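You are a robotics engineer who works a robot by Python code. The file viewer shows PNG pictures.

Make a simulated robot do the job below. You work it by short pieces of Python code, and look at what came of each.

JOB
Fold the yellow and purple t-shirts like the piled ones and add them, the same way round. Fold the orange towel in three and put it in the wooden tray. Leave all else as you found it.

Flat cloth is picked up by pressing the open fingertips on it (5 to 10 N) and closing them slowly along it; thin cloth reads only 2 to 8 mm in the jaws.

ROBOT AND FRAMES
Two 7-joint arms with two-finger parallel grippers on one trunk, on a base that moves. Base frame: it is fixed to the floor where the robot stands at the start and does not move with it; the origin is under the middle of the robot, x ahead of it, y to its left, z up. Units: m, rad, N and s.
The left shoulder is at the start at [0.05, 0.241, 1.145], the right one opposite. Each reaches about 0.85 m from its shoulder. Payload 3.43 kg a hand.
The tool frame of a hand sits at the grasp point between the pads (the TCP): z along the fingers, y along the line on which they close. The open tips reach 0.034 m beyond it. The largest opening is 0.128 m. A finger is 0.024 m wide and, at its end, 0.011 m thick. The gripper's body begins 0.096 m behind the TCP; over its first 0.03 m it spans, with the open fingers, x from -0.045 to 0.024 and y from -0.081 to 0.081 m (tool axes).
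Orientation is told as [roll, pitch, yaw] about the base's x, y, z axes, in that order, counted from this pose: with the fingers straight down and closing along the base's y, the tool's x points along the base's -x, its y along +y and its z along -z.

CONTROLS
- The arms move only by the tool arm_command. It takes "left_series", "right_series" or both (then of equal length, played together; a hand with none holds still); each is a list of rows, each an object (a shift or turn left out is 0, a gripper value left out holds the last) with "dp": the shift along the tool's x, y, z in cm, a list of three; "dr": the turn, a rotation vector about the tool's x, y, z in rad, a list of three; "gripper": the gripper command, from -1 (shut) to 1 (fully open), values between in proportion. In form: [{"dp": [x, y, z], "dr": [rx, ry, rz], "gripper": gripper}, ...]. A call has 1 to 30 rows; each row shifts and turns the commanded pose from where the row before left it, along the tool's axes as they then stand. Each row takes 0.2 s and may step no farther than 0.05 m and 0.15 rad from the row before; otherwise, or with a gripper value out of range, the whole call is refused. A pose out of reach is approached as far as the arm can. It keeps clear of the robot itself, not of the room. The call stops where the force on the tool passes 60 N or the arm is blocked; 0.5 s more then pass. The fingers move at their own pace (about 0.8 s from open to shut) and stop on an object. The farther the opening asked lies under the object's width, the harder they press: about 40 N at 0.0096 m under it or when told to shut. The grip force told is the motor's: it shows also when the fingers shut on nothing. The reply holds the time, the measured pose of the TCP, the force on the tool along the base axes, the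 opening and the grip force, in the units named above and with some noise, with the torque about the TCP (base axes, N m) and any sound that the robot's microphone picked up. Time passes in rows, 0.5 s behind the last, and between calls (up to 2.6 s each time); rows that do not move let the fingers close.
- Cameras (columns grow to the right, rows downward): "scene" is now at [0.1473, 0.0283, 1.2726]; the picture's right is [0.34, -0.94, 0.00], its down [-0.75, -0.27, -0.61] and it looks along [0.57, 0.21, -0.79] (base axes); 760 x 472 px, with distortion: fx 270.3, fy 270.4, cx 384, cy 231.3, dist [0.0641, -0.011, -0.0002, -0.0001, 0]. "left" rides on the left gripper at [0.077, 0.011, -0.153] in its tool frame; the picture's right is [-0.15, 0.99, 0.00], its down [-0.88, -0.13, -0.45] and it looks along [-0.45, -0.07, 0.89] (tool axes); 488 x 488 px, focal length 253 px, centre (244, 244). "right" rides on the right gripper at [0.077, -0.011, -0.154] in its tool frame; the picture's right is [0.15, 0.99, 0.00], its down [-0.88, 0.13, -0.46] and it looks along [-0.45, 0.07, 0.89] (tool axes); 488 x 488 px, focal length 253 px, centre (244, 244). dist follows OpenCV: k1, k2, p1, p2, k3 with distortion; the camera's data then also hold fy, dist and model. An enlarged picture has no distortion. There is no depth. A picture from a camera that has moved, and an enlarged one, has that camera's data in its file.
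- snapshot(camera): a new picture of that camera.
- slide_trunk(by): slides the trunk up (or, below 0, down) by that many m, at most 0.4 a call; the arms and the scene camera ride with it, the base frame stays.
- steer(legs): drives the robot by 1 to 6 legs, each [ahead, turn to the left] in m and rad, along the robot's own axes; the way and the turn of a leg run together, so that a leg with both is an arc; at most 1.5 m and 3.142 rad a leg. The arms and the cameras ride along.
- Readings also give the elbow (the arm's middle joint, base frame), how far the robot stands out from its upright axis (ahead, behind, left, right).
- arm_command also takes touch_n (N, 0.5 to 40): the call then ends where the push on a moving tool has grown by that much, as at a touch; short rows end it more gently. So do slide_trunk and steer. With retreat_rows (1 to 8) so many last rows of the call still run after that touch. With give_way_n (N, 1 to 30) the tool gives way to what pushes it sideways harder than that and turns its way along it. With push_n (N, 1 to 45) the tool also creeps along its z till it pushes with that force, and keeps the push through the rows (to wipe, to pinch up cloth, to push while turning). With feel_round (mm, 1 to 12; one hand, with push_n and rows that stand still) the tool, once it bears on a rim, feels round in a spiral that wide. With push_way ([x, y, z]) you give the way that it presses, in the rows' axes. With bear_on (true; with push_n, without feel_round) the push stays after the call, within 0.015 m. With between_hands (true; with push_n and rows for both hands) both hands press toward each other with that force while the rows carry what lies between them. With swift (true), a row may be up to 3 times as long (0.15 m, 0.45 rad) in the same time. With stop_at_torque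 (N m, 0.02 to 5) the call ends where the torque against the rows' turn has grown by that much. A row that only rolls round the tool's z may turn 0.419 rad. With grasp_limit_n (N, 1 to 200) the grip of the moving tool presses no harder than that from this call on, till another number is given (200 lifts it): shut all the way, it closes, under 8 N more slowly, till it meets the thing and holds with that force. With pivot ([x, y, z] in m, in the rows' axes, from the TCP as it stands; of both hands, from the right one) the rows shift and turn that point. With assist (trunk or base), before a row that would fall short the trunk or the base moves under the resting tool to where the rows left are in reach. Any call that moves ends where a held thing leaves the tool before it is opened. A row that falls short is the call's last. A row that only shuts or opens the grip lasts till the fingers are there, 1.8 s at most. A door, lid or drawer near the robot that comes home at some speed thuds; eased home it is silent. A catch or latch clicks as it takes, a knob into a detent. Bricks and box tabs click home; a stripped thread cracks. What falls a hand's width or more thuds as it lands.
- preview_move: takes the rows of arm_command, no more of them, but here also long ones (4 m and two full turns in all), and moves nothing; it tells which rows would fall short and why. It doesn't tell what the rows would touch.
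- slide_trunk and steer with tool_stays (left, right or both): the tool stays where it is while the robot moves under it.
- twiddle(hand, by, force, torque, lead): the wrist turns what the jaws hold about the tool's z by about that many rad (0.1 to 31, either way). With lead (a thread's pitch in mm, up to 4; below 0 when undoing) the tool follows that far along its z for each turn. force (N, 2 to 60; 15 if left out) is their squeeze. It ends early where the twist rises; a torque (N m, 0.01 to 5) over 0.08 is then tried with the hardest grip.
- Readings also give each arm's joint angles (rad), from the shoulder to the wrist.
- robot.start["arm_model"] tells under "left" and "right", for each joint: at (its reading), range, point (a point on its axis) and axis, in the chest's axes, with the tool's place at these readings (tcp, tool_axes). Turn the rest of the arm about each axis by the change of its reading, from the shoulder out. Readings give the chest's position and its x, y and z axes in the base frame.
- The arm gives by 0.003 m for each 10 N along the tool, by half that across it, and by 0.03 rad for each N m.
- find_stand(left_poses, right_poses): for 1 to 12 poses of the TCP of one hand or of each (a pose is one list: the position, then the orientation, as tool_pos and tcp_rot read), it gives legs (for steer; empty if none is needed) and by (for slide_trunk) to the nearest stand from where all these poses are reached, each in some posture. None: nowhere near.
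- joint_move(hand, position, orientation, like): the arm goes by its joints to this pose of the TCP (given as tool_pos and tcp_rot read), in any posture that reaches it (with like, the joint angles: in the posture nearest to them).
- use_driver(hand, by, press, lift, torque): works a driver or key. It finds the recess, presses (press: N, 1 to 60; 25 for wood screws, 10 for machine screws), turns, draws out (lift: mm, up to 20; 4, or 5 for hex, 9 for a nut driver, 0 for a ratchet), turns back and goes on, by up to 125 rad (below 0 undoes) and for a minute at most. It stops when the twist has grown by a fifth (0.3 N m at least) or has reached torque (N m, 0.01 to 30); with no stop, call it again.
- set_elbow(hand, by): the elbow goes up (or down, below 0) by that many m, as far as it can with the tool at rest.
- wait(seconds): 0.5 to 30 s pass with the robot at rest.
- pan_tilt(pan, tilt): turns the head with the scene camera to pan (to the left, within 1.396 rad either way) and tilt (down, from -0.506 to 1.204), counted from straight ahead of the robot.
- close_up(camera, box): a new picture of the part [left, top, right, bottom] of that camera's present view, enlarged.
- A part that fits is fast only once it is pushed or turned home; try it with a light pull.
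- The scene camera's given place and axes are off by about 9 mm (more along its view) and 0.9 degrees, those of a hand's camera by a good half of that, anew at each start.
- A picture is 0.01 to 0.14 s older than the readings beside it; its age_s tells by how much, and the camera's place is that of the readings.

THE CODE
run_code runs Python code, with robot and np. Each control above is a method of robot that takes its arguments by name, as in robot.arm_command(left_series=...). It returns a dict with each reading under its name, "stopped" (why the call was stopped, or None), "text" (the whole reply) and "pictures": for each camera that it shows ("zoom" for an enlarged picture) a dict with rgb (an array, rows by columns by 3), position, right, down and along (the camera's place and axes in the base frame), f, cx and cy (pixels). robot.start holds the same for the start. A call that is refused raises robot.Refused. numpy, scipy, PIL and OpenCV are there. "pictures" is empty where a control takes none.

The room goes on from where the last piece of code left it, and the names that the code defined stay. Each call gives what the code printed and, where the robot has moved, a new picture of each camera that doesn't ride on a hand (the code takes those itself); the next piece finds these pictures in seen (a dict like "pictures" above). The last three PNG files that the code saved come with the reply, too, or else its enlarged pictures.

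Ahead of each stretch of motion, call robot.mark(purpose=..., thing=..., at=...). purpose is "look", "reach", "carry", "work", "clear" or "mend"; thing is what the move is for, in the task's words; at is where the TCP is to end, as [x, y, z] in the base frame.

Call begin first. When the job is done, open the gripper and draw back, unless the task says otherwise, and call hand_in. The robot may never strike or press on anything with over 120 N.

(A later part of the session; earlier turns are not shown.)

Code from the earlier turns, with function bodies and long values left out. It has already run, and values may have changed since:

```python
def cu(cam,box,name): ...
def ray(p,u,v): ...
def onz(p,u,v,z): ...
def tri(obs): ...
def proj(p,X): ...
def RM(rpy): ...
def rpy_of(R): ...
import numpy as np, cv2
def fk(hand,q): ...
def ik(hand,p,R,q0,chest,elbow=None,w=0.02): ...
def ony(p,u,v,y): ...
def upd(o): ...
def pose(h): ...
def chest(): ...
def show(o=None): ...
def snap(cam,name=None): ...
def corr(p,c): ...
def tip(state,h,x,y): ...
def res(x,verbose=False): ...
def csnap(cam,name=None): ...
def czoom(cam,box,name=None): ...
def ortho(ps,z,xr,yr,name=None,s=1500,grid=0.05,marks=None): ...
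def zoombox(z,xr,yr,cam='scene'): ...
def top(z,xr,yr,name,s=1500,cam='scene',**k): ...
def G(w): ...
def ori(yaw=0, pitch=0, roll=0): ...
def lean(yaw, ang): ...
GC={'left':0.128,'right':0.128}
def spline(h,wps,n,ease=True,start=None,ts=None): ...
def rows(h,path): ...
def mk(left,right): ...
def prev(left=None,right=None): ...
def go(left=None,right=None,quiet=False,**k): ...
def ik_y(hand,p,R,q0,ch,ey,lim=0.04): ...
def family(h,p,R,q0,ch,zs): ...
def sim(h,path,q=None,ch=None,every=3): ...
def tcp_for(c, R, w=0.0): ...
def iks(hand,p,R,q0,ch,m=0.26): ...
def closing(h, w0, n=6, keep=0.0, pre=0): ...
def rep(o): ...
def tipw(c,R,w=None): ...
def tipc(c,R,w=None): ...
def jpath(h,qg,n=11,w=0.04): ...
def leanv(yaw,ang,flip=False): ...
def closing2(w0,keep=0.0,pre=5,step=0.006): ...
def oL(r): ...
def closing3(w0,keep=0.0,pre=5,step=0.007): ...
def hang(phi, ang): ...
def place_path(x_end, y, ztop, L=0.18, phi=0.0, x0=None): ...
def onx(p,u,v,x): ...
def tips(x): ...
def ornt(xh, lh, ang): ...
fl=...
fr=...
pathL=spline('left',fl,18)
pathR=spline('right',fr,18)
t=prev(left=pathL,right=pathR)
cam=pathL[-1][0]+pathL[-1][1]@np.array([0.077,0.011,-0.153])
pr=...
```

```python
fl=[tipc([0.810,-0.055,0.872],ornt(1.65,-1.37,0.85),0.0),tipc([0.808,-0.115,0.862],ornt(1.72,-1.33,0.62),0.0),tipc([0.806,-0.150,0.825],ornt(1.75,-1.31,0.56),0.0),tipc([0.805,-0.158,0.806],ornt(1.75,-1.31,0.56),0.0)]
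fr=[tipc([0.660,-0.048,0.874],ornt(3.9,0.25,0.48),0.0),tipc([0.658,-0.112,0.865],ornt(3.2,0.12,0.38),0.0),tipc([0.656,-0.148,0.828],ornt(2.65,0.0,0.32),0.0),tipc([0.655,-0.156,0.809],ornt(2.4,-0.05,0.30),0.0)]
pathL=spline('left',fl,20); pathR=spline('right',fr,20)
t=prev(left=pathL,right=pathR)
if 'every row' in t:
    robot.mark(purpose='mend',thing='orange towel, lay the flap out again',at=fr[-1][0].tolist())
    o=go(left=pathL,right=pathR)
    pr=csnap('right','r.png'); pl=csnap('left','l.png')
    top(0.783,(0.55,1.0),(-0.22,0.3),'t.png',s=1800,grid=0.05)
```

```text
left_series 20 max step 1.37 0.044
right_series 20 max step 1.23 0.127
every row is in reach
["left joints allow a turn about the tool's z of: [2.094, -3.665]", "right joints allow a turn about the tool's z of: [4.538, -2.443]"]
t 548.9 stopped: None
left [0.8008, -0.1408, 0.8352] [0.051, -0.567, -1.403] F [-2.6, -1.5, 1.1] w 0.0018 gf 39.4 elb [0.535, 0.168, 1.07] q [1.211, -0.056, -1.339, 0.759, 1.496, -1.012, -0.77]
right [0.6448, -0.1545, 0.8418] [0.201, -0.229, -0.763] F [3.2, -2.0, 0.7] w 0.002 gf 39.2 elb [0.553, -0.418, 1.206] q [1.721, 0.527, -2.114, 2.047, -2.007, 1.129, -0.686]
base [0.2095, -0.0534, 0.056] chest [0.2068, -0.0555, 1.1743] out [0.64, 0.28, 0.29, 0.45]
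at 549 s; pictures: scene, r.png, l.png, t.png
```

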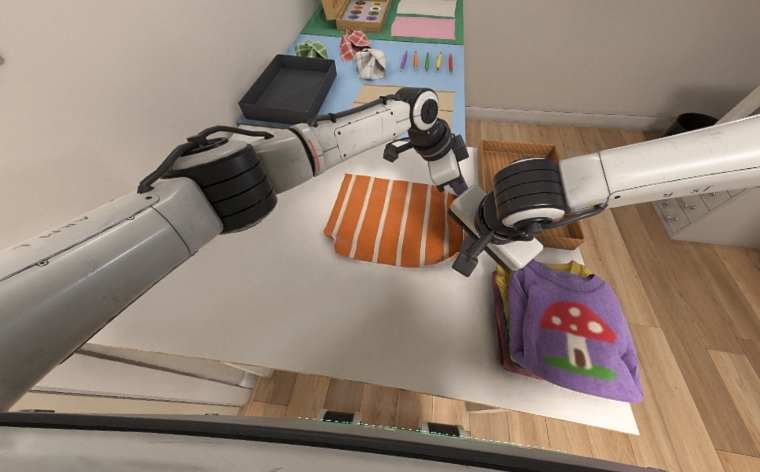

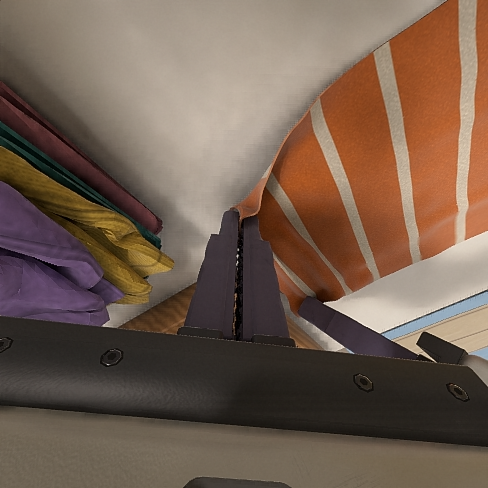

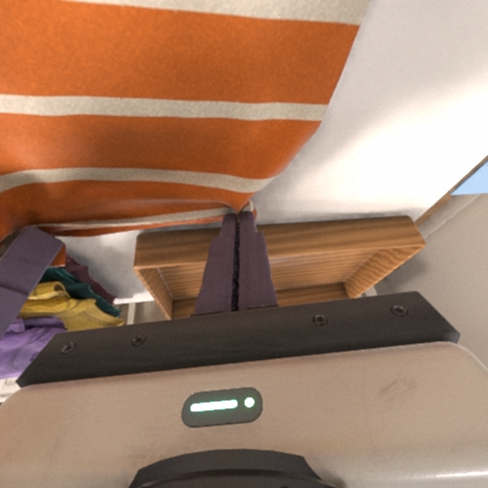

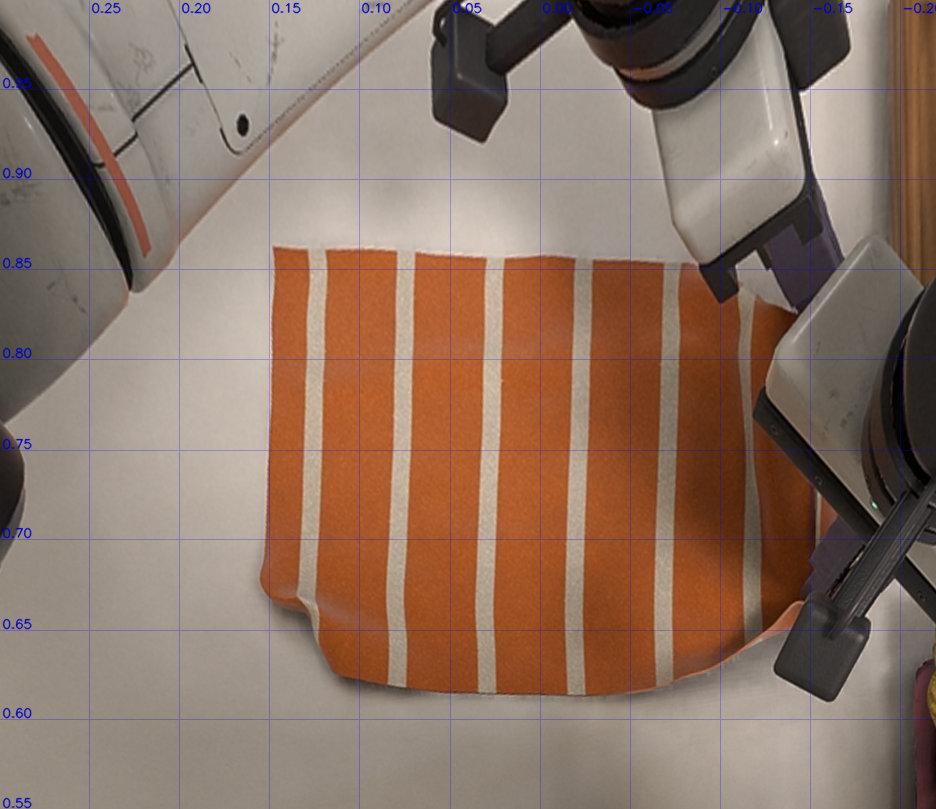

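```python
fl=[tipc([0.806,-0.130,0.821],ornt(1.72,-1.33,0.66),0.0),tipc([0.807,-0.090,0.826],ornt(1.68,-1.36,0.80),0.0),tipc([0.808,-0.052,0.819],ornt(1.63,-1.38,0.92),0.0),tipc([0.808,-0.028,0.808],ornt(1.6,-1.4,0.98),0.0)]
fr=[tipc([0.657,-0.126,0.822],ornt(2.95,0.08,0.36),0.0),tipc([0.658,-0.084,0.827],ornt(3.6,0.2,0.44),0.0),tipc([0.657,-0.044,0.819],ornt(4.15,0.27,0.50),0.0),tipc([0.656,-0.018,0.807],ornt(4.5,0.3,0.54),0.0)]
pathL=spline('left',fl,20); pathR=spline('right',fr,20)
t=prev(left=pathL,right=pathR)
if 'every row' in t:
    robot.mark(purpose='work',thing='orange towel, fold the first third',at=fr[-1][0].tolist())
    o=go(left=pathL,right=pathR)
    pr=csnap('right','r.png'); pl=csnap('left','l.png')
    ortho([pr],0.79,(0.58,0.92),(-0.14,0.2),'or.png',s=2400,grid=0.05)
```

```text
left_series 20 max step 0.92 0.031
right_series 20 max step 0.9 0.13
every row is in reach
["left joints allow a turn about the tool's z of: [1.396, -4.712]", "right joints allow a turn about the tool's z of: [6.109, -1.047]"]
t 553.3 stopped: None
left [0.8041, 0.0004, 0.8272] [0.211, -0.963, -1.653] F [-1.5, -1.4, 0.0] w 0.0018 gf 39.7 elb [0.489, 0.284, 1.012] q [0.956, 0.319, -1.005, 0.866, 1.883, -1.049, -1.518]
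right [0.6389, -0.0233, 0.8348] [-0.476, -0.253, 1.41] F [1.6, 0.2, 1.2] w 0.002 gf 40.0 elb [0.572, -0.269, 1.247] q [1.845, 0.024, -2.307, 1.963, -2.248, 0.941, -2.15]
base [0.2095, -0.0534, 0.056] chest [0.2069, -0.0555, 1.176] out [0.66, 0.28, 0.4, 0.3]
at 553 s; pictures: scene, r.png, l.png, or.png
```

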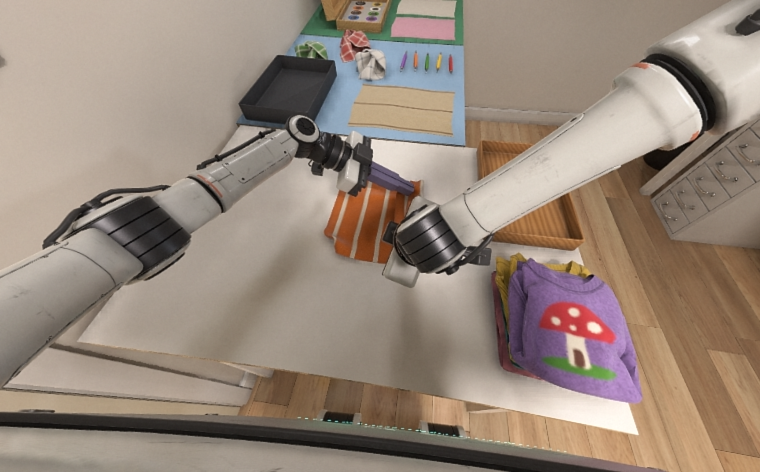

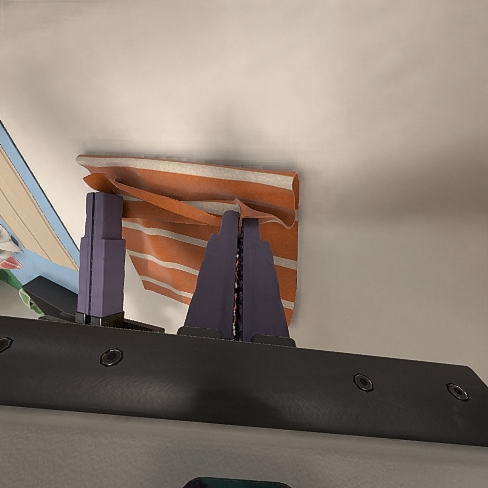

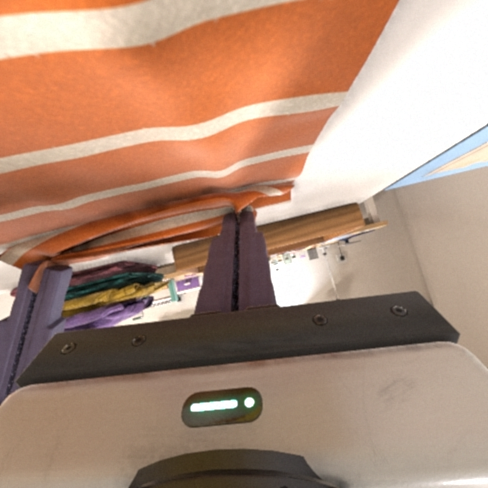

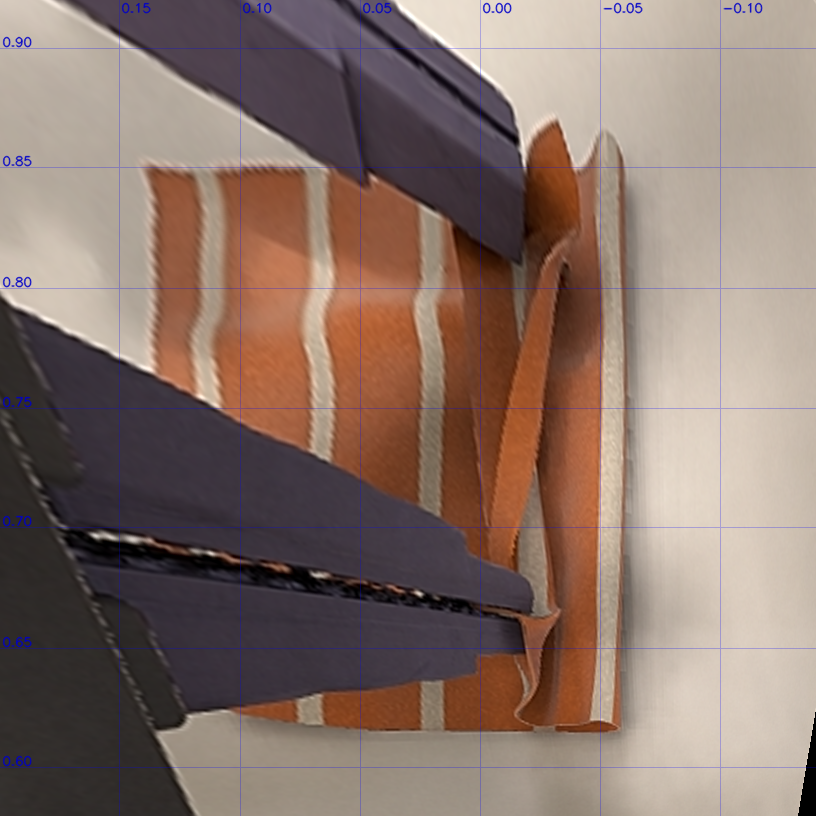

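```python
fl=[tipc([0.808,-0.058,0.858],ornt(1.65,-1.37,0.85),0.0),tipc([0.807,-0.115,0.852],ornt(1.70,-1.35,0.66),0.0),tipc([0.807,-0.150,0.818],ornt(1.72,-1.33,0.58),0.0),tipc([0.809,-0.160,0.798],ornt(1.72,-1.33,0.56),0.0)]
fr=[tipc([0.658,-0.050,0.860],ornt(3.75,0.25,0.48),0.0),tipc([0.656,-0.110,0.855],ornt(2.85,0.12,0.42),0.0),tipc([0.655,-0.146,0.822],ornt(2.1,0.0,0.40),0.0),tipc([0.654,-0.155,0.800],ornt(1.7,-0.1,0.40),0.0)]
pathL=spline('left',fl,24); pathR=spline('right',fr,24)
pathL+= [(pathL[-1][0],pathL[-1][1],0.032)]*3; pathR+=[(pathR[-1][0],pathR[-1][1],0.032)]*3
t=prev(left=pathL,right=pathR)
if 'every row' in t:
    robot.mark(purpose='mend',thing='orange towel, lay the end flat and let go',at=fr[-1][0].tolist())
    o=go(left=pathL,right=pathR)
    pr=csnap('right','r.png'); pl=csnap('left','l.png')
    top(0.783,(0.55,1.0),(-0.22,0.3),'t.png',s=1800,grid=0.05)
```

```text
left_series 27 max step 1.13 0.032
right_series 27 max step 1.05 0.144
every row is in reach
['left_mean force: [1.01, -1.35, 1.72]', 'right_mean force: [0.33, -0.81, -0.97]', "left joints allow a turn about the tool's z of: [2.094, -3.84]", "right joints allow a turn about the tool's z of: [3.665, -3.491]"]
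t 559.2 stopped: None
left [0.8058, -0.1424, 0.8273] [0.059, -0.553, -1.44] F [0.9, -1.4, 1.7] w 0.0318 gf 0.2 elb [0.533, 0.151, 1.072] q [1.211, -0.113, -1.321, 0.642, 1.51, -1.026, -0.873]
right [0.6402, -0.1533, 0.8313] [0.387, -0.091, -1.45] F [0.4, -0.8, -1.1] w 0.032 gf 0.1 elb [0.55, -0.427, 1.152] q [1.515, 0.562, -1.958, 2.093, -2.236, 1.328, 0.051]
base [0.2095, -0.0534, 0.056] chest [0.2068, -0.0555, 1.1749] out [0.65, 0.28, 0.3, 0.46]
at 559 s; pictures: scene, r.png, l.png, t.png
```

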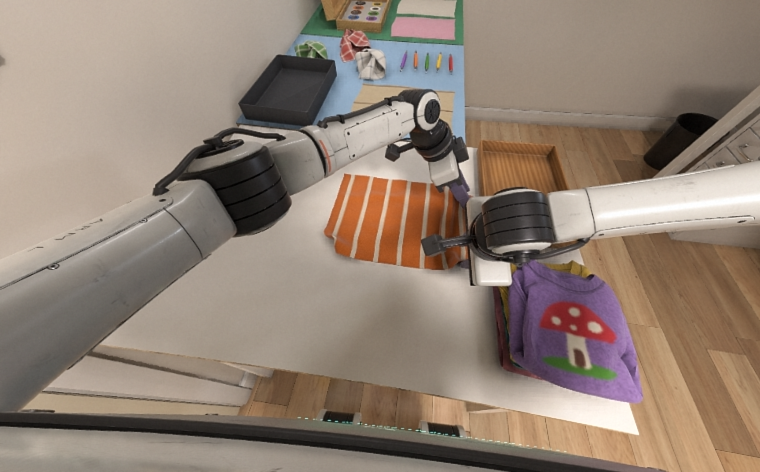

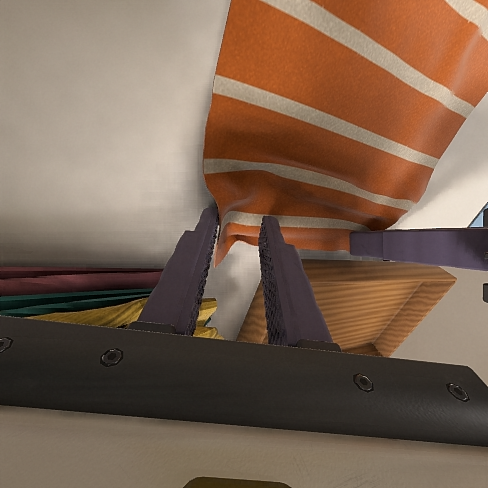

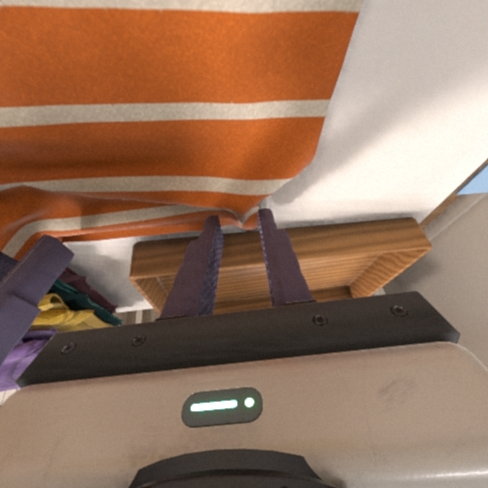

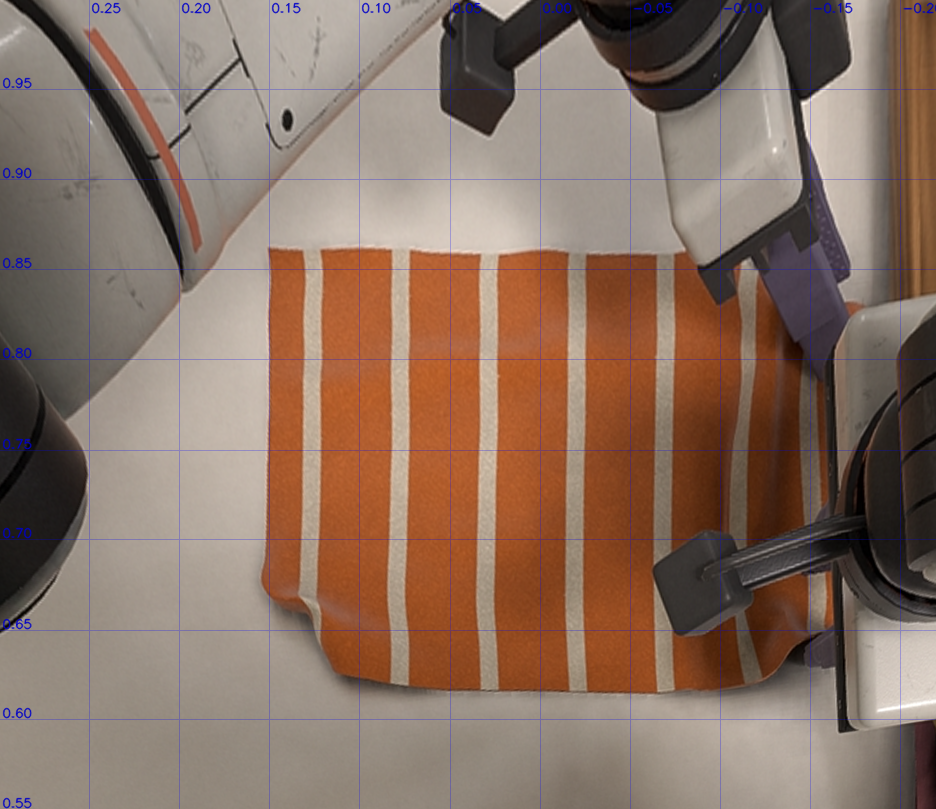

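```python
RLa=ornt(0.0,0.0,0.30); RRa=ornt(np.pi,0.0,0.36)
wl=[tipc([0.822,-0.158,0.808],ornt(1.70,-1.3,0.56),0.032),tipc([0.832,-0.135,0.85],ornt(1.5,-1.15,0.52),0.032),tipc([0.835,0.0,0.88],ornt(0.8,-0.6,0.36),0.032),tipc([0.833,0.11,0.855],ornt(0.15,-0.05,0.3),0.032),tipc([0.832,0.130,0.825],RLa,0.032)]
wr=[tipc([0.634,-0.153,0.806],ornt(1.7,-0.1,0.34),0.032),tipc([0.622,-0.135,0.85],ornt(1.85,-0.05,0.30),0.032),tipc([0.645,-0.01,0.88],ornt(2.45,0.1,0.32),0.032),tipc([0.69,0.105,0.855],ornt(3.0,0.05,0.36),0.032),tipc([0.703,0.130,0.825],RRa,0.032)]
ts=[0.12,0.26,0.58,0.87,1.0]
pathL=spline('left',wl,28,ts=ts); pathR=spline('right',wr,28,ts=ts)
pathL=[(r[0],r[1],0.032) for r in pathL]; pathR=[(r[0],r[1],0.032) for r in pathR]
dl=spline('left',[tipw([0.825,0.130,0.779],RLa,0.032)],2,start=wl[-1][:2]); dr_=spline('right',[tipw([0.695,0.130,0.779],RRa,0.032)],2,start=wr[-1][:2])
t=prev(left=pathL+dl,right=pathR+dr_); sim('left',pathL+dl,every=10); sim('right',pathR+dr_,every=10)
if 'every row' in t:
    robot.mark(purpose='reach',thing='orange towel, left end',at=wl[-1][0].tolist())
    o=go(left=pathL,right=pathR)
    pr=csnap('right','r.png'); pl=csnap('left','l.png')
    top(0.783,(0.55,1.0),(-0.22,0.3),'t.png',s=1800,grid=0.05)
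```

```text
left_series 30 max step 2.13 0.111
right_series 30 max step 2.09 0.084
right hand would fall short: row 27, 29, 30 (row 27: the arm would meet the robot's body; short by 0.006 m and 0.017 rad; no clear posture reaches the last pose from here; it does with the tool turned by [0.489, 0.0, 0.192] rad about the base axes; with assist the robot looks for a place from which the rows are in reach)
left 0 [ 0.808 -0.142  0.828] [ 1.21 -0.12 -1.32  0.62  1.51 -1.03 -0.89] 0.0 0.0 elb [0.533 0.148 1.073]
left 10 [ 0.825 -0.086  0.896] [ 1.37  0.04 -1.39  0.89  1.43 -1.15 -1.13] 0.0 0.0 elb [0.547 0.197 1.115]
left 20 [0.824 0.091 0.897] [ 1.47  0.38 -1.57  1.22  1.33 -1.26 -2.01] 0.0 0.0 elb [0.53  0.302 1.145]
left 29 [0.826 0.13  0.815] [ 1.36  0.39 -1.67  1.15  1.25 -1.11 -2.35] 0.0 0.0 elb [0.523 0.306 1.113]
max elbow y 0.317
right 0 [ 0.637 -0.153  0.832] [ 1.51  0.56 -1.96  2.1  -2.22  1.33  0.05] 0.0 0.0 elb [ 0.55  -0.427  1.152]
right 10 [ 0.616 -0.103  0.898] [ 1.66  0.45 -1.84  2.11 -1.93  1.38 -0.28] 0.0 0.0 elb [ 0.564 -0.394  1.195]
right 20 [0.668 0.081 0.896] [ 1.64 -0.14 -1.83  1.41 -1.81  1.32 -1.19] 0.0 0.0 elb [ 0.571 -0.214  1.192]
right 29 [0.694 0.13  0.815] [ 1.45 -0.38 -1.95  0.95 -1.85  1.19 -1.62] 0.0 0.0 elb [ 0.541 -0.146  1.133]
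max elbow y -0.146
at 559 s; pictures: scene
```

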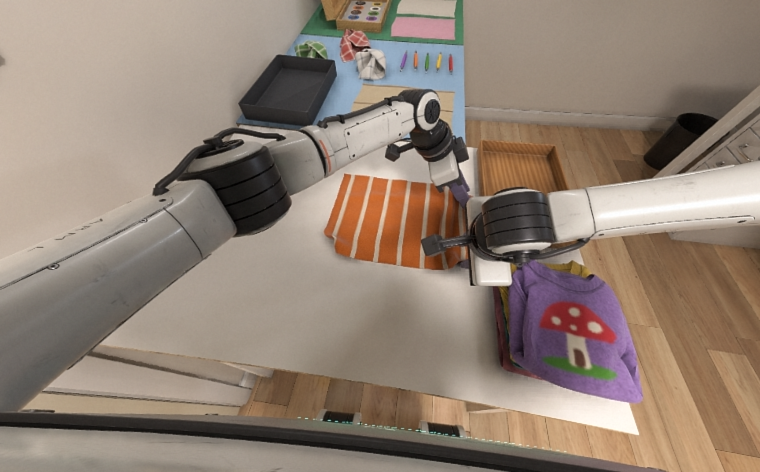

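```python
for off,ln in [(0.2,0.42),(0.3,0.45),(0.42,0.45)]:
    RRa=ornt(np.pi+off,off,ln)
    wr=[tipc([0.634,-0.153,0.806],ornt(1.7,-0.1,0.34),0.032),tipc([0.622,-0.135,0.85],ornt(1.88,0.0,0.30),0.032),tipc([0.645,-0.01,0.88],ornt(2.55+off/3,0.2,0.36),0.032),tipc([0.69,0.105,0.855],ornt(3.0+off,off+0.05,ln),0.032),tipc([0.703,0.133,0.825],RRa,0.032)]
    pathR=spline('right',wr,28,ts=ts); pathR=[(r[0],r[1],0.032) for r in pathR]
    dr_=spline('right',[tipw([0.692,0.130,0.779],RRa,0.032)],2,start=wr[-1][:2])
    t=prev(left=pathL+dl,right=pathR+dr_); sim('right',pathR+dr_,every=40)
```

```text
left_series 30 max step 2.13 0.111
right_series 30 max step 2.08 0.102
every row is in reach
right 0 [ 0.637 -0.153  0.832] [ 1.51  0.56 -1.96  2.1  -2.22  1.33  0.05] 0.0 0.0 elb [ 0.55  -0.427  1.152]
right 29 [0.689 0.129 0.815] [ 1.49 -0.31 -1.99  1.12 -1.92  1.1  -1.66] 0.0 0.0 elb [ 0.552 -0.165  1.143]
max elbow y -0.165
left_series 30 max step 2.13 0.111
right_series 30 max step 2.08 0.107
every row is in reach
right 0 [ 0.637 -0.153  0.832] [ 1.51  0.56 -1.96  2.1  -2.22  1.33  0.05] 0.0 0.0 elb [ 0.55  -0.427  1.152]
right 29 [0.688 0.129 0.815] [ 1.5  -0.27 -2.01  1.2  -1.97  1.05 -1.69] 0.0 0.0 elb [ 0.557 -0.176  1.147]
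max elbow y -0.176
left_series 30 max step 2.13 0.111
right_series 30 max step 2.08 0.112
every row is in reach
right 0 [ 0.637 -0.153  0.832] [ 1.51  0.56 -1.96  2.1  -2.22  1.33  0.05] 0.0 0.0 elb [ 0.55  -0.427  1.152]
right 29 [0.688 0.128 0.815] [ 1.51 -0.23 -2.01  1.23 -1.97  0.99 -1.81] 0.0 0.0 elb [ 0.561 -0.187  1.148]
max elbow y -0.187
at 559 s; pictures: scene
```

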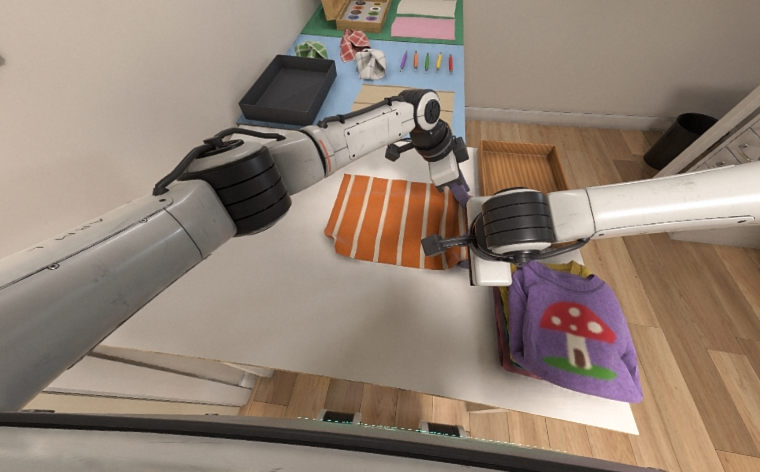

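```python
off,ln=0.2,0.42
RRa=ornt(np.pi+off,off,ln)
wr=[tipc([0.634,-0.153,0.806],ornt(1.7,-0.1,0.34),0.032),tipc([0.622,-0.135,0.85],ornt(1.88,0.0,0.30),0.032),tipc([0.645,-0.01,0.88],ornt(2.55+off/3,0.2,0.36),0.032),tipc([0.69,0.105,0.855],ornt(3.0+off,off+0.05,ln),0.032),tipc([0.703,0.130,0.825],RRa,0.032)]
pathR=spline('right',wr,28,ts=ts); pathR=[(r[0],r[1],0.032) for r in pathR]
robot.mark(purpose='reach',thing='orange towel, left end',at=wl[-1][0].tolist())
o=go(left=pathL,right=pathR)
pr=csnap('right','r.png'); pl=csnap('left','l.png')
top(0.783,(0.55,1.0),(-0.22,0.3),'t.png',s=1800,grid=0.05)
```

```text
["left joints allow a turn about the tool's z of: [0.698, -5.585]", "right joints allow a turn about the tool's z of: [2.793, -1.222]"]
t 565.3 stopped: None
left [0.8209, 0.1301, 0.8561] [0.0, 0.304, -3.142] F [0.9, -0.4, 0.2] w 0.0318 gf 0.1 elb [0.522, 0.318, 1.136] q [1.442, 0.438, -1.667, 1.243, 1.283, -1.175, -2.32]
right [0.6909, 0.1266, 0.8573] [0.005, -0.421, 0.195] F [0.6, 1.0, -0.8] w 0.032 gf 0.0 elb [0.558, -0.176, 1.169] q [1.574, -0.271, -1.932, 1.201, -1.876, 1.154, -1.667]
base [0.2095, -0.0534, 0.056] chest [0.2068, -0.0556, 1.1752] out [0.67, 0.28, 0.42, 0.3]
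at 565 s; pictures: scene, r.png, l.png, t.png
```

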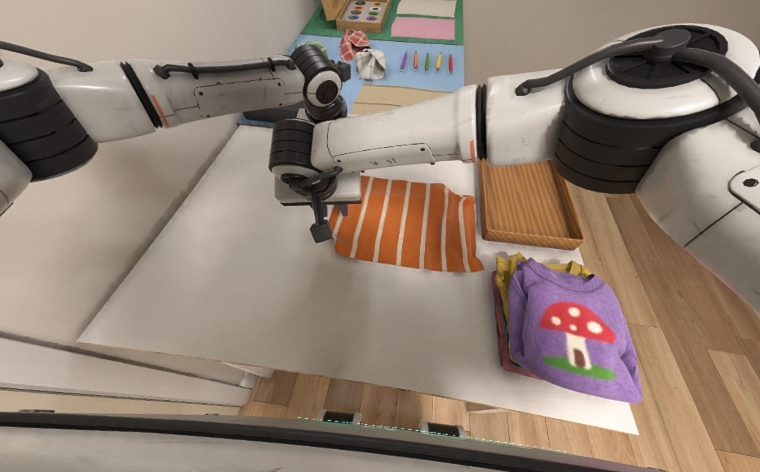

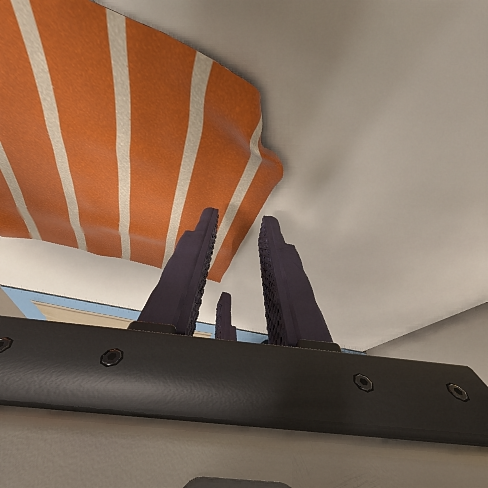

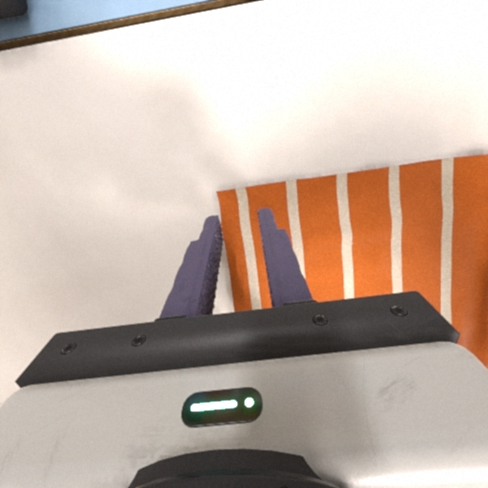

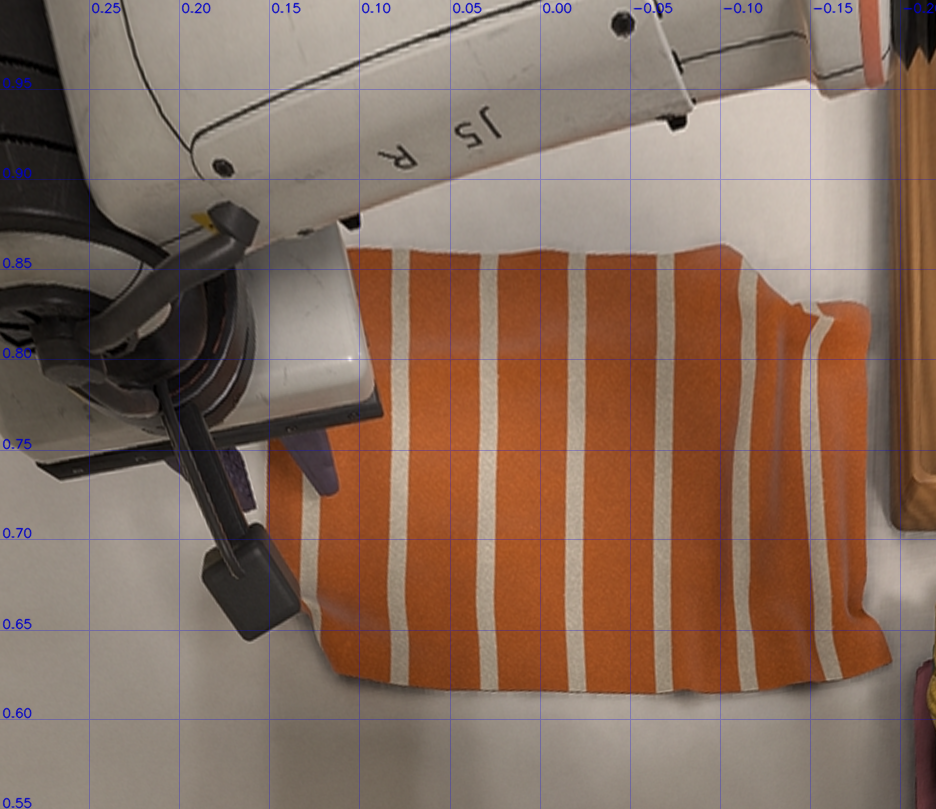

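```python
print('L',onz(pl,218,191,0.782),onz(pl,226,255,0.782),onz(pl,234,310,0.782))
print('R',onz(pr,220,281,0.782),onz(pr,250,228,0.782),onz(pr,272,188,0.783),onz(pr,284,168,0.79),onz(pr,260,92,0.785))
```

```text
L [0.866 0.151 0.782] [0.801 0.153 0.782] [0.74  0.154 0.782]
R [0.862 0.152 0.782] [0.748 0.153 0.782] [0.693 0.152 0.783] [0.667 0.151 0.79 ] [0.627 0.115 0.785]
at 565 s; pictures: none, as the robot has not moved
```

```python
cl=tipw([0.820,0.128,0.789],RLa,0.031); cr=tipw([0.688,0.127,0.789],RRa,0.031)
pathL=spline('left',[cl],4); pathR=spline('right',[cr],4)
t=prev(left=pathL,right=pathR)
if 'every row' in t:
    robot.mark(purpose='reach',thing='orange towel, left end',at=(cl[0]-[0,0,0.008]).tolist())
    o=go(left=pathL,right=pathR,quiet=True)
    o=robot.arm_command(left_series=closing2(0.031,-0.7,pre=6),right_series=closing2(0.031,0.7,pre=6),push_n=7.0); GC['right']=0.0; GC['left']=0.0
    upd(o); show()
    pr=csnap('right','r.png'); pl=csnap('left','l.png')
    top(0.783,(0.55,1.0),(-0.22,0.3),'t.png',s=1800,grid=0.05)
```

```text
left_series 4 max step 0.92 0.001
right_series 4 max step 0.98 0.002
every row is in reach
left [0.8251, 0.1352, 0.8177] [0.003, 0.305, 3.14] F [0.8, -1.4, 5.8] w 0.002 gf 39.7 elb [0.521, 0.311, 1.115] q [1.368, 0.415, -1.67, 1.162, 1.253, -1.105, -2.358]
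right [0.6884, 0.136, 0.8176] [-0.005, -0.431, 0.195] F [-0.7, -3.5, 7.0] w 0.002 gf 40.0 elb [0.548, -0.157, 1.143] q [1.485, -0.337, -1.993, 1.094, -1.923, 1.108, -1.658]
base [0.2095, -0.0534, 0.056] chest [0.2058, -0.0561, 1.1752] out [0.67, 0.28, 0.41, 0.31]
at 570 s; pictures: scene, r.png, l.png, t.png
```

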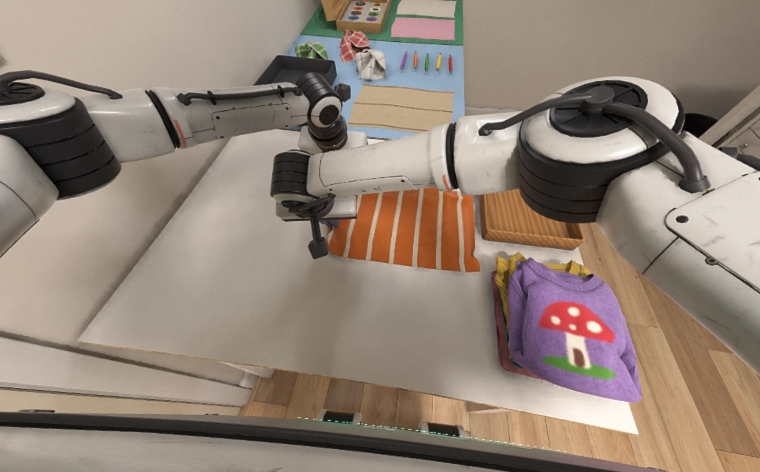

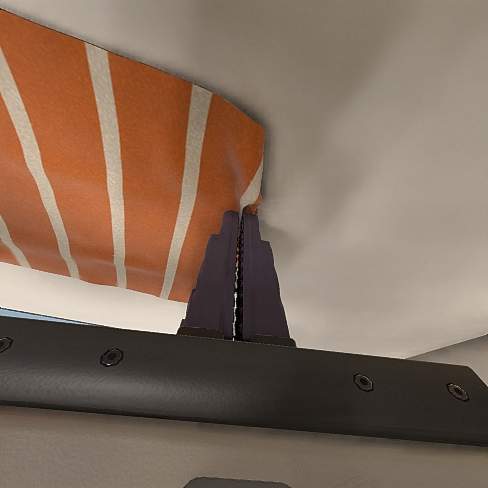

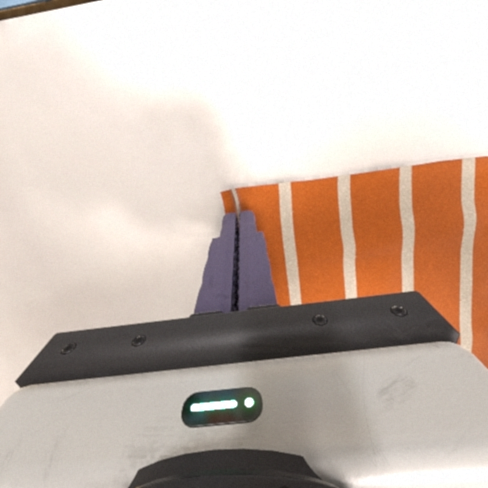

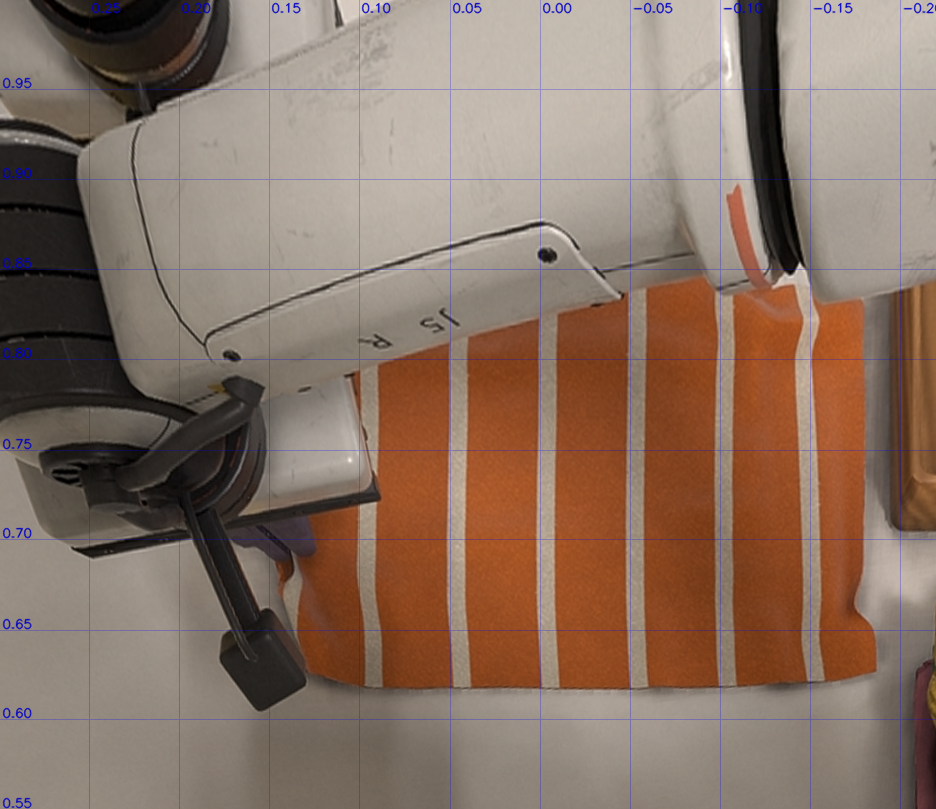

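```python
fl=[tipc([0.834,0.155,0.794],ornt(0.0,0.1,0.30),0.0),tipc([0.834,0.172,0.802],ornt(0.0,0.2,0.30),0.0),tipc([0.834,0.148,0.823],ornt(0.0,0.4,0.33),0.0),tipc([0.834,0.103,0.831],ornt(0.0,0.65,0.38),0.0),tipc([0.834,0.063,0.820],ornt(0.0,0.8,0.43),0.0),tipc([0.834,0.044,0.806],ornt(0.0,0.85,0.46),0.0)]
fr=[tipc([0.702,0.158,0.795],ornt(np.pi+0.17,0.42,0.46),0.0),tipc([0.702,0.174,0.803],ornt(np.pi+0.15,0.6,0.50),0.0),tipc([0.702,0.150,0.824],ornt(np.pi+0.12,0.72,0.55),0.0),tipc([0.702,0.105,0.832],ornt(np.pi+0.1,0.82,0.60),0.0),tipc([0.702,0.065,0.821],ornt(np.pi+0.08,0.88,0.66),0.0),tipc([0.702,0.046,0.807],ornt(np.pi+0.06,0.9,0.68),0.0)]
ts=[0.14,0.27,0.45,0.66,0.86,1.0]
pathL=spline('left',fl,26,ts=ts); pathR=spline('right',fr,26,ts=ts)
print(tips(pose('left')),tips(pose('right')))
t=prev(left=pathL,right=pathR); sim('left',pathL,every=9); sim('right',pathR,every=7)
if 'every row' in t:
    robot.mark(purpose='work',thing='orange towel, fold the first third',at=fl[-1][0].tolist())
    o=go(left=pathL,right=pathR)
    pr=csnap('right','r.png'); pl=csnap('left','l.png')
    ortho([pl,pr],0.787,(0.58,0.92),(-0.2,0.2),'or.png',s=2200,grid=0.05)
```

```text
[0.835 0.135 0.785] [0.702 0.139 0.787]
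left_series 26 max step 1.19 0.023
right_series 26 max step 1.16 0.033
every row is in reach
left 0 [0.825 0.138 0.819] [ 1.37  0.42 -1.67  1.17  1.25 -1.11 -2.36] 0.0 0.0 elb [0.52  0.312 1.116]
left 9 [0.824 0.161 0.845] [ 1.43  0.44 -1.69  1.2   1.23 -1.2  -2.34] 0.0 0.0 elb [0.521 0.317 1.134]
left 18 [0.824 0.069 0.857] [ 1.46  0.09 -1.76  1.01  1.17 -1.38 -2.19] 0.0 0.0 elb [0.549 0.215 1.139]
left 25 [0.824 0.033 0.836] [ 1.41 -0.09 -1.79  0.79  1.14 -1.39 -2.2 ] 0.0 0.0 elb [0.546 0.157 1.124]
max elbow y 0.325
right 0 [0.688 0.139 0.819] [ 1.49 -0.33 -1.99  1.1  -1.93  1.1  -1.65] 0.0 0.0 elb [ 0.548 -0.16   1.143]
right 7 [0.689 0.165 0.833] [ 1.48 -0.26 -1.94  1.18 -2.    0.96 -1.56] 0.0 0.0 elb [ 0.556 -0.179  1.141]
right 14 [0.689 0.106 0.859] [ 1.53  0.04 -1.91  1.55 -2.14  0.87 -1.39] 0.0 0.0 elb [ 0.579 -0.269  1.158]
right 21 [0.689 0.044 0.845] [ 1.48  0.29 -1.93  1.75 -2.33  0.75 -1.31] 0.0 0.0 elb [ 0.574 -0.348  1.141]
right 25 [0.689 0.029 0.833] [ 1.45  0.35 -1.94  1.77 -2.39  0.72 -1.29] 0.0 0.0 elb [ 0.569 -0.364  1.131]
max elbow y -0.16
["left joints allow a turn about the tool's z of: [0.698, -5.411]", "right joints allow a turn about the tool's z of: [5.411, -2.793]"]
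t 575.4 stopped: None
left [0.8248, 0.0349, 0.8317] [-0.358, 0.292, 3.089] F [1.1, 0.2, 0.5] w 0.002 gf 40.0 elb [0.546, 0.157, 1.117] q [1.393, -0.094, -1.763, 0.778, 1.11, -1.401, -2.213]
right [0.6889, 0.0294, 0.8294] [0.543, -0.424, -0.059] F [-0.4, -0.1, -1.2] w 0.002 gf 40.3 elb [0.57, -0.363, 1.13] q [1.442, 0.346, -1.946, 1.759, -2.382, 0.703, -1.297]
base [0.2095, -0.0534, 0.056] chest [0.2068, -0.0555, 1.1752] out [0.66, 0.28, 0.3, 0.39]
at 575 s; pictures: scene, r.png, l.png, or.png
```

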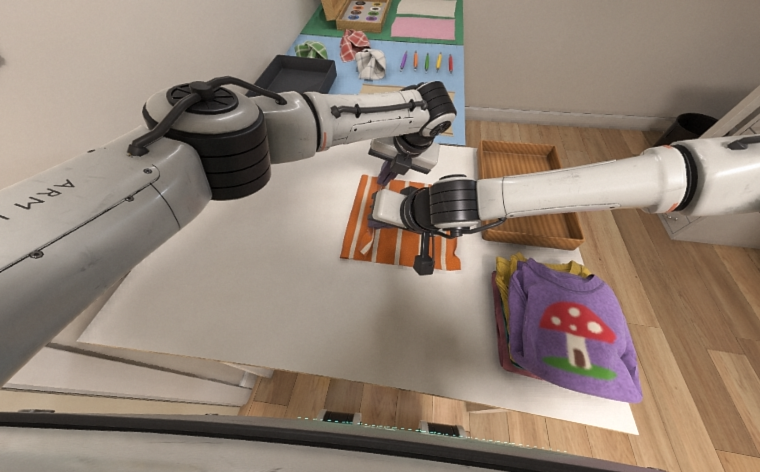

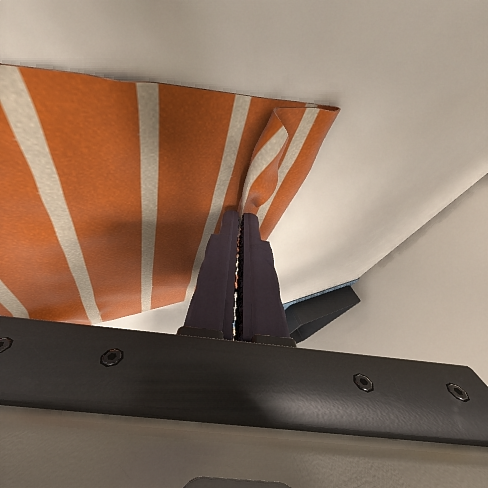

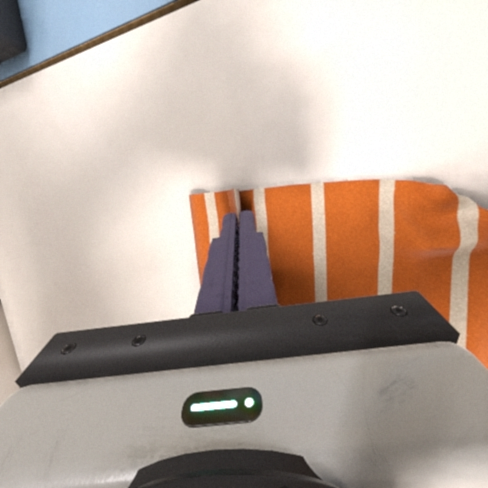

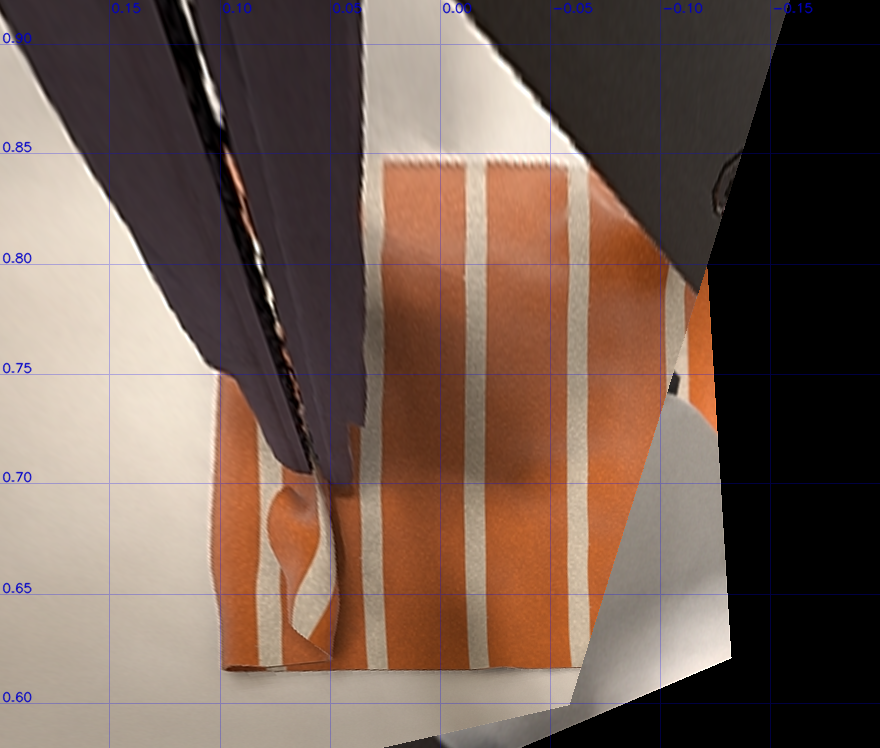

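```python
RL2=ornt(0.0,0.85,0.46); RR2=ornt(np.pi+0.06,0.9,0.66)
l1=tipc([0.834,0.020,0.803],RL2,0.0); r1=tipc([0.702,0.022,0.804],RR2,0.0)
pl_=spline('left',[l1],4)+[(l1[0],l1[1],0.022)]*3
pr_=spline('right',[r1],4)+[(r1[0],r1[1],0.022)]*3
wl=[tipc([0.832,0.0,0.801],ornt(0.0,0.7,0.44),0.024),tipc([0.828,-0.03,0.806],ornt(0.0,0.45,0.44),0.028),tipc([0.822,-0.07,0.83],ornt(-0.03,0.15,0.46),0.031),tipc([0.815,-0.112,0.825],ornt(-0.08,-0.08,0.48),0.031)]
wr=[tipc([0.698,0.002,0.802],ornt(np.pi+0.05,0.8,0.60),0.024),tipc([0.688,-0.028,0.806],ornt(np.pi+0.03,0.55,0.52),0.028),tipc([0.672,-0.07,0.83],ornt(np.pi,0.2,0.46),0.031),tipc([0.662,-0.116,0.825],ornt(np.pi,0.0,0.44),0.031)]
a=spline('left',wl,14,start=l1[:2]); pathL=pl_+[(r[0],r[1],max(r[2],0.022)) for r in a]
a=spline('right',wr,14,start=r1[:2]); pathR=pr_+[(r[0],r[1],max(r[2],0.022)) for r in a]
t=prev(left=pathL,right=pathR); sim('left',pathL,every=10); sim('right',pathR,every=10)
print(pathR[-1][0]+pathR[-1][1]@np.array([0.077,-0.011,-0.154]))
```

```text
left_series 21 max step 1.35 0.039
right_series 21 max step 1.47 0.05
every row is in reach
left 0 [0.825 0.03  0.832] [ 1.39 -0.11 -1.76  0.76  1.11 -1.4  -2.21] 0.0 0.0 elb [0.546 0.152 1.117]
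left 10 [ 0.819 -0.02   0.833] [ 1.39 -0.14 -1.74  0.82  1.09 -1.34 -2.12] 0.0 0.0 elb [0.544 0.144 1.116]
left 20 [ 0.799 -0.111  0.855] [ 1.39 -0.1  -1.69  1.07  1.01 -1.18 -1.97] 0.0 0.0 elb [0.546 0.156 1.118]
max elbow y 0.164
right 0 [0.689 0.025 0.83 ] [ 1.45  0.36 -1.95  1.77 -2.38  0.7  -1.3 ] 0.0 0.0 elb [ 0.569 -0.367  1.131]
right 10 [ 0.681 -0.02   0.831] [ 1.52  0.4  -1.99  1.87 -2.33  0.85 -1.29] 0.0 0.0 elb [ 0.568 -0.379  1.151]
right 20 [ 0.648 -0.116  0.856] [ 1.68  0.42 -2.06  2.07 -2.16  1.24 -1.25] 0.0 0.0 elb [ 0.566 -0.387  1.199]
max elbow y -0.367
[ 0.512 -0.127  0.962]
at 575 s; pictures: scene
```

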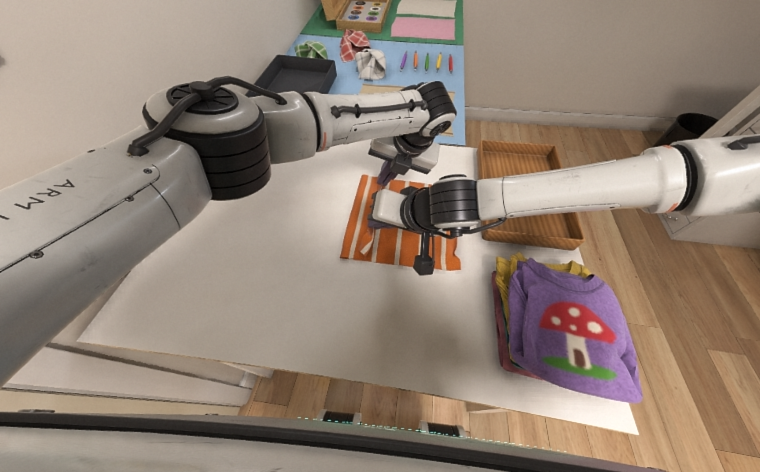

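```python
robot.mark(purpose='work',thing='orange towel, finish the first fold and go to the right end',at=wl[-1][0].tolist())
o=go(left=pathL,right=pathR)
pr=csnap('right','r.png'); pl=csnap('left','l.png')
top(0.785,(0.55,1.0),(-0.22,0.2),'t.png',s=1900,grid=0.05)
```

```text
["left joints allow a turn about the tool's z of: [1.047, -4.712]", "right joints allow a turn about the tool's z of: [2.443, -2.094]"]
t 580.4 stopped: None
left [0.7992, -0.1109, 0.8554] [0.0, 0.478, 3.063] F [0.5, -1.1, 0.2] w 0.031 gf 0.0 elb [0.547, 0.155, 1.122] q [1.408, -0.099, -1.712, 1.068, 1.04, -1.171, -1.958]
right [0.6475, -0.1162, 0.8559] [-0.003, -0.438, 0.005] F [-0.4, 0.4, 0.1] w 0.031 gf 0.1 elb [0.566, -0.386, 1.2] q [1.693, 0.419, -2.065, 2.075, -2.154, 1.232, -1.253]
base [0.2095, -0.0534, 0.056] chest [0.2068, -0.0555, 1.1743] out [0.62, 0.28, 0.3, 0.42]
at 580 s; pictures: scene, r.png, l.png, t.png
```

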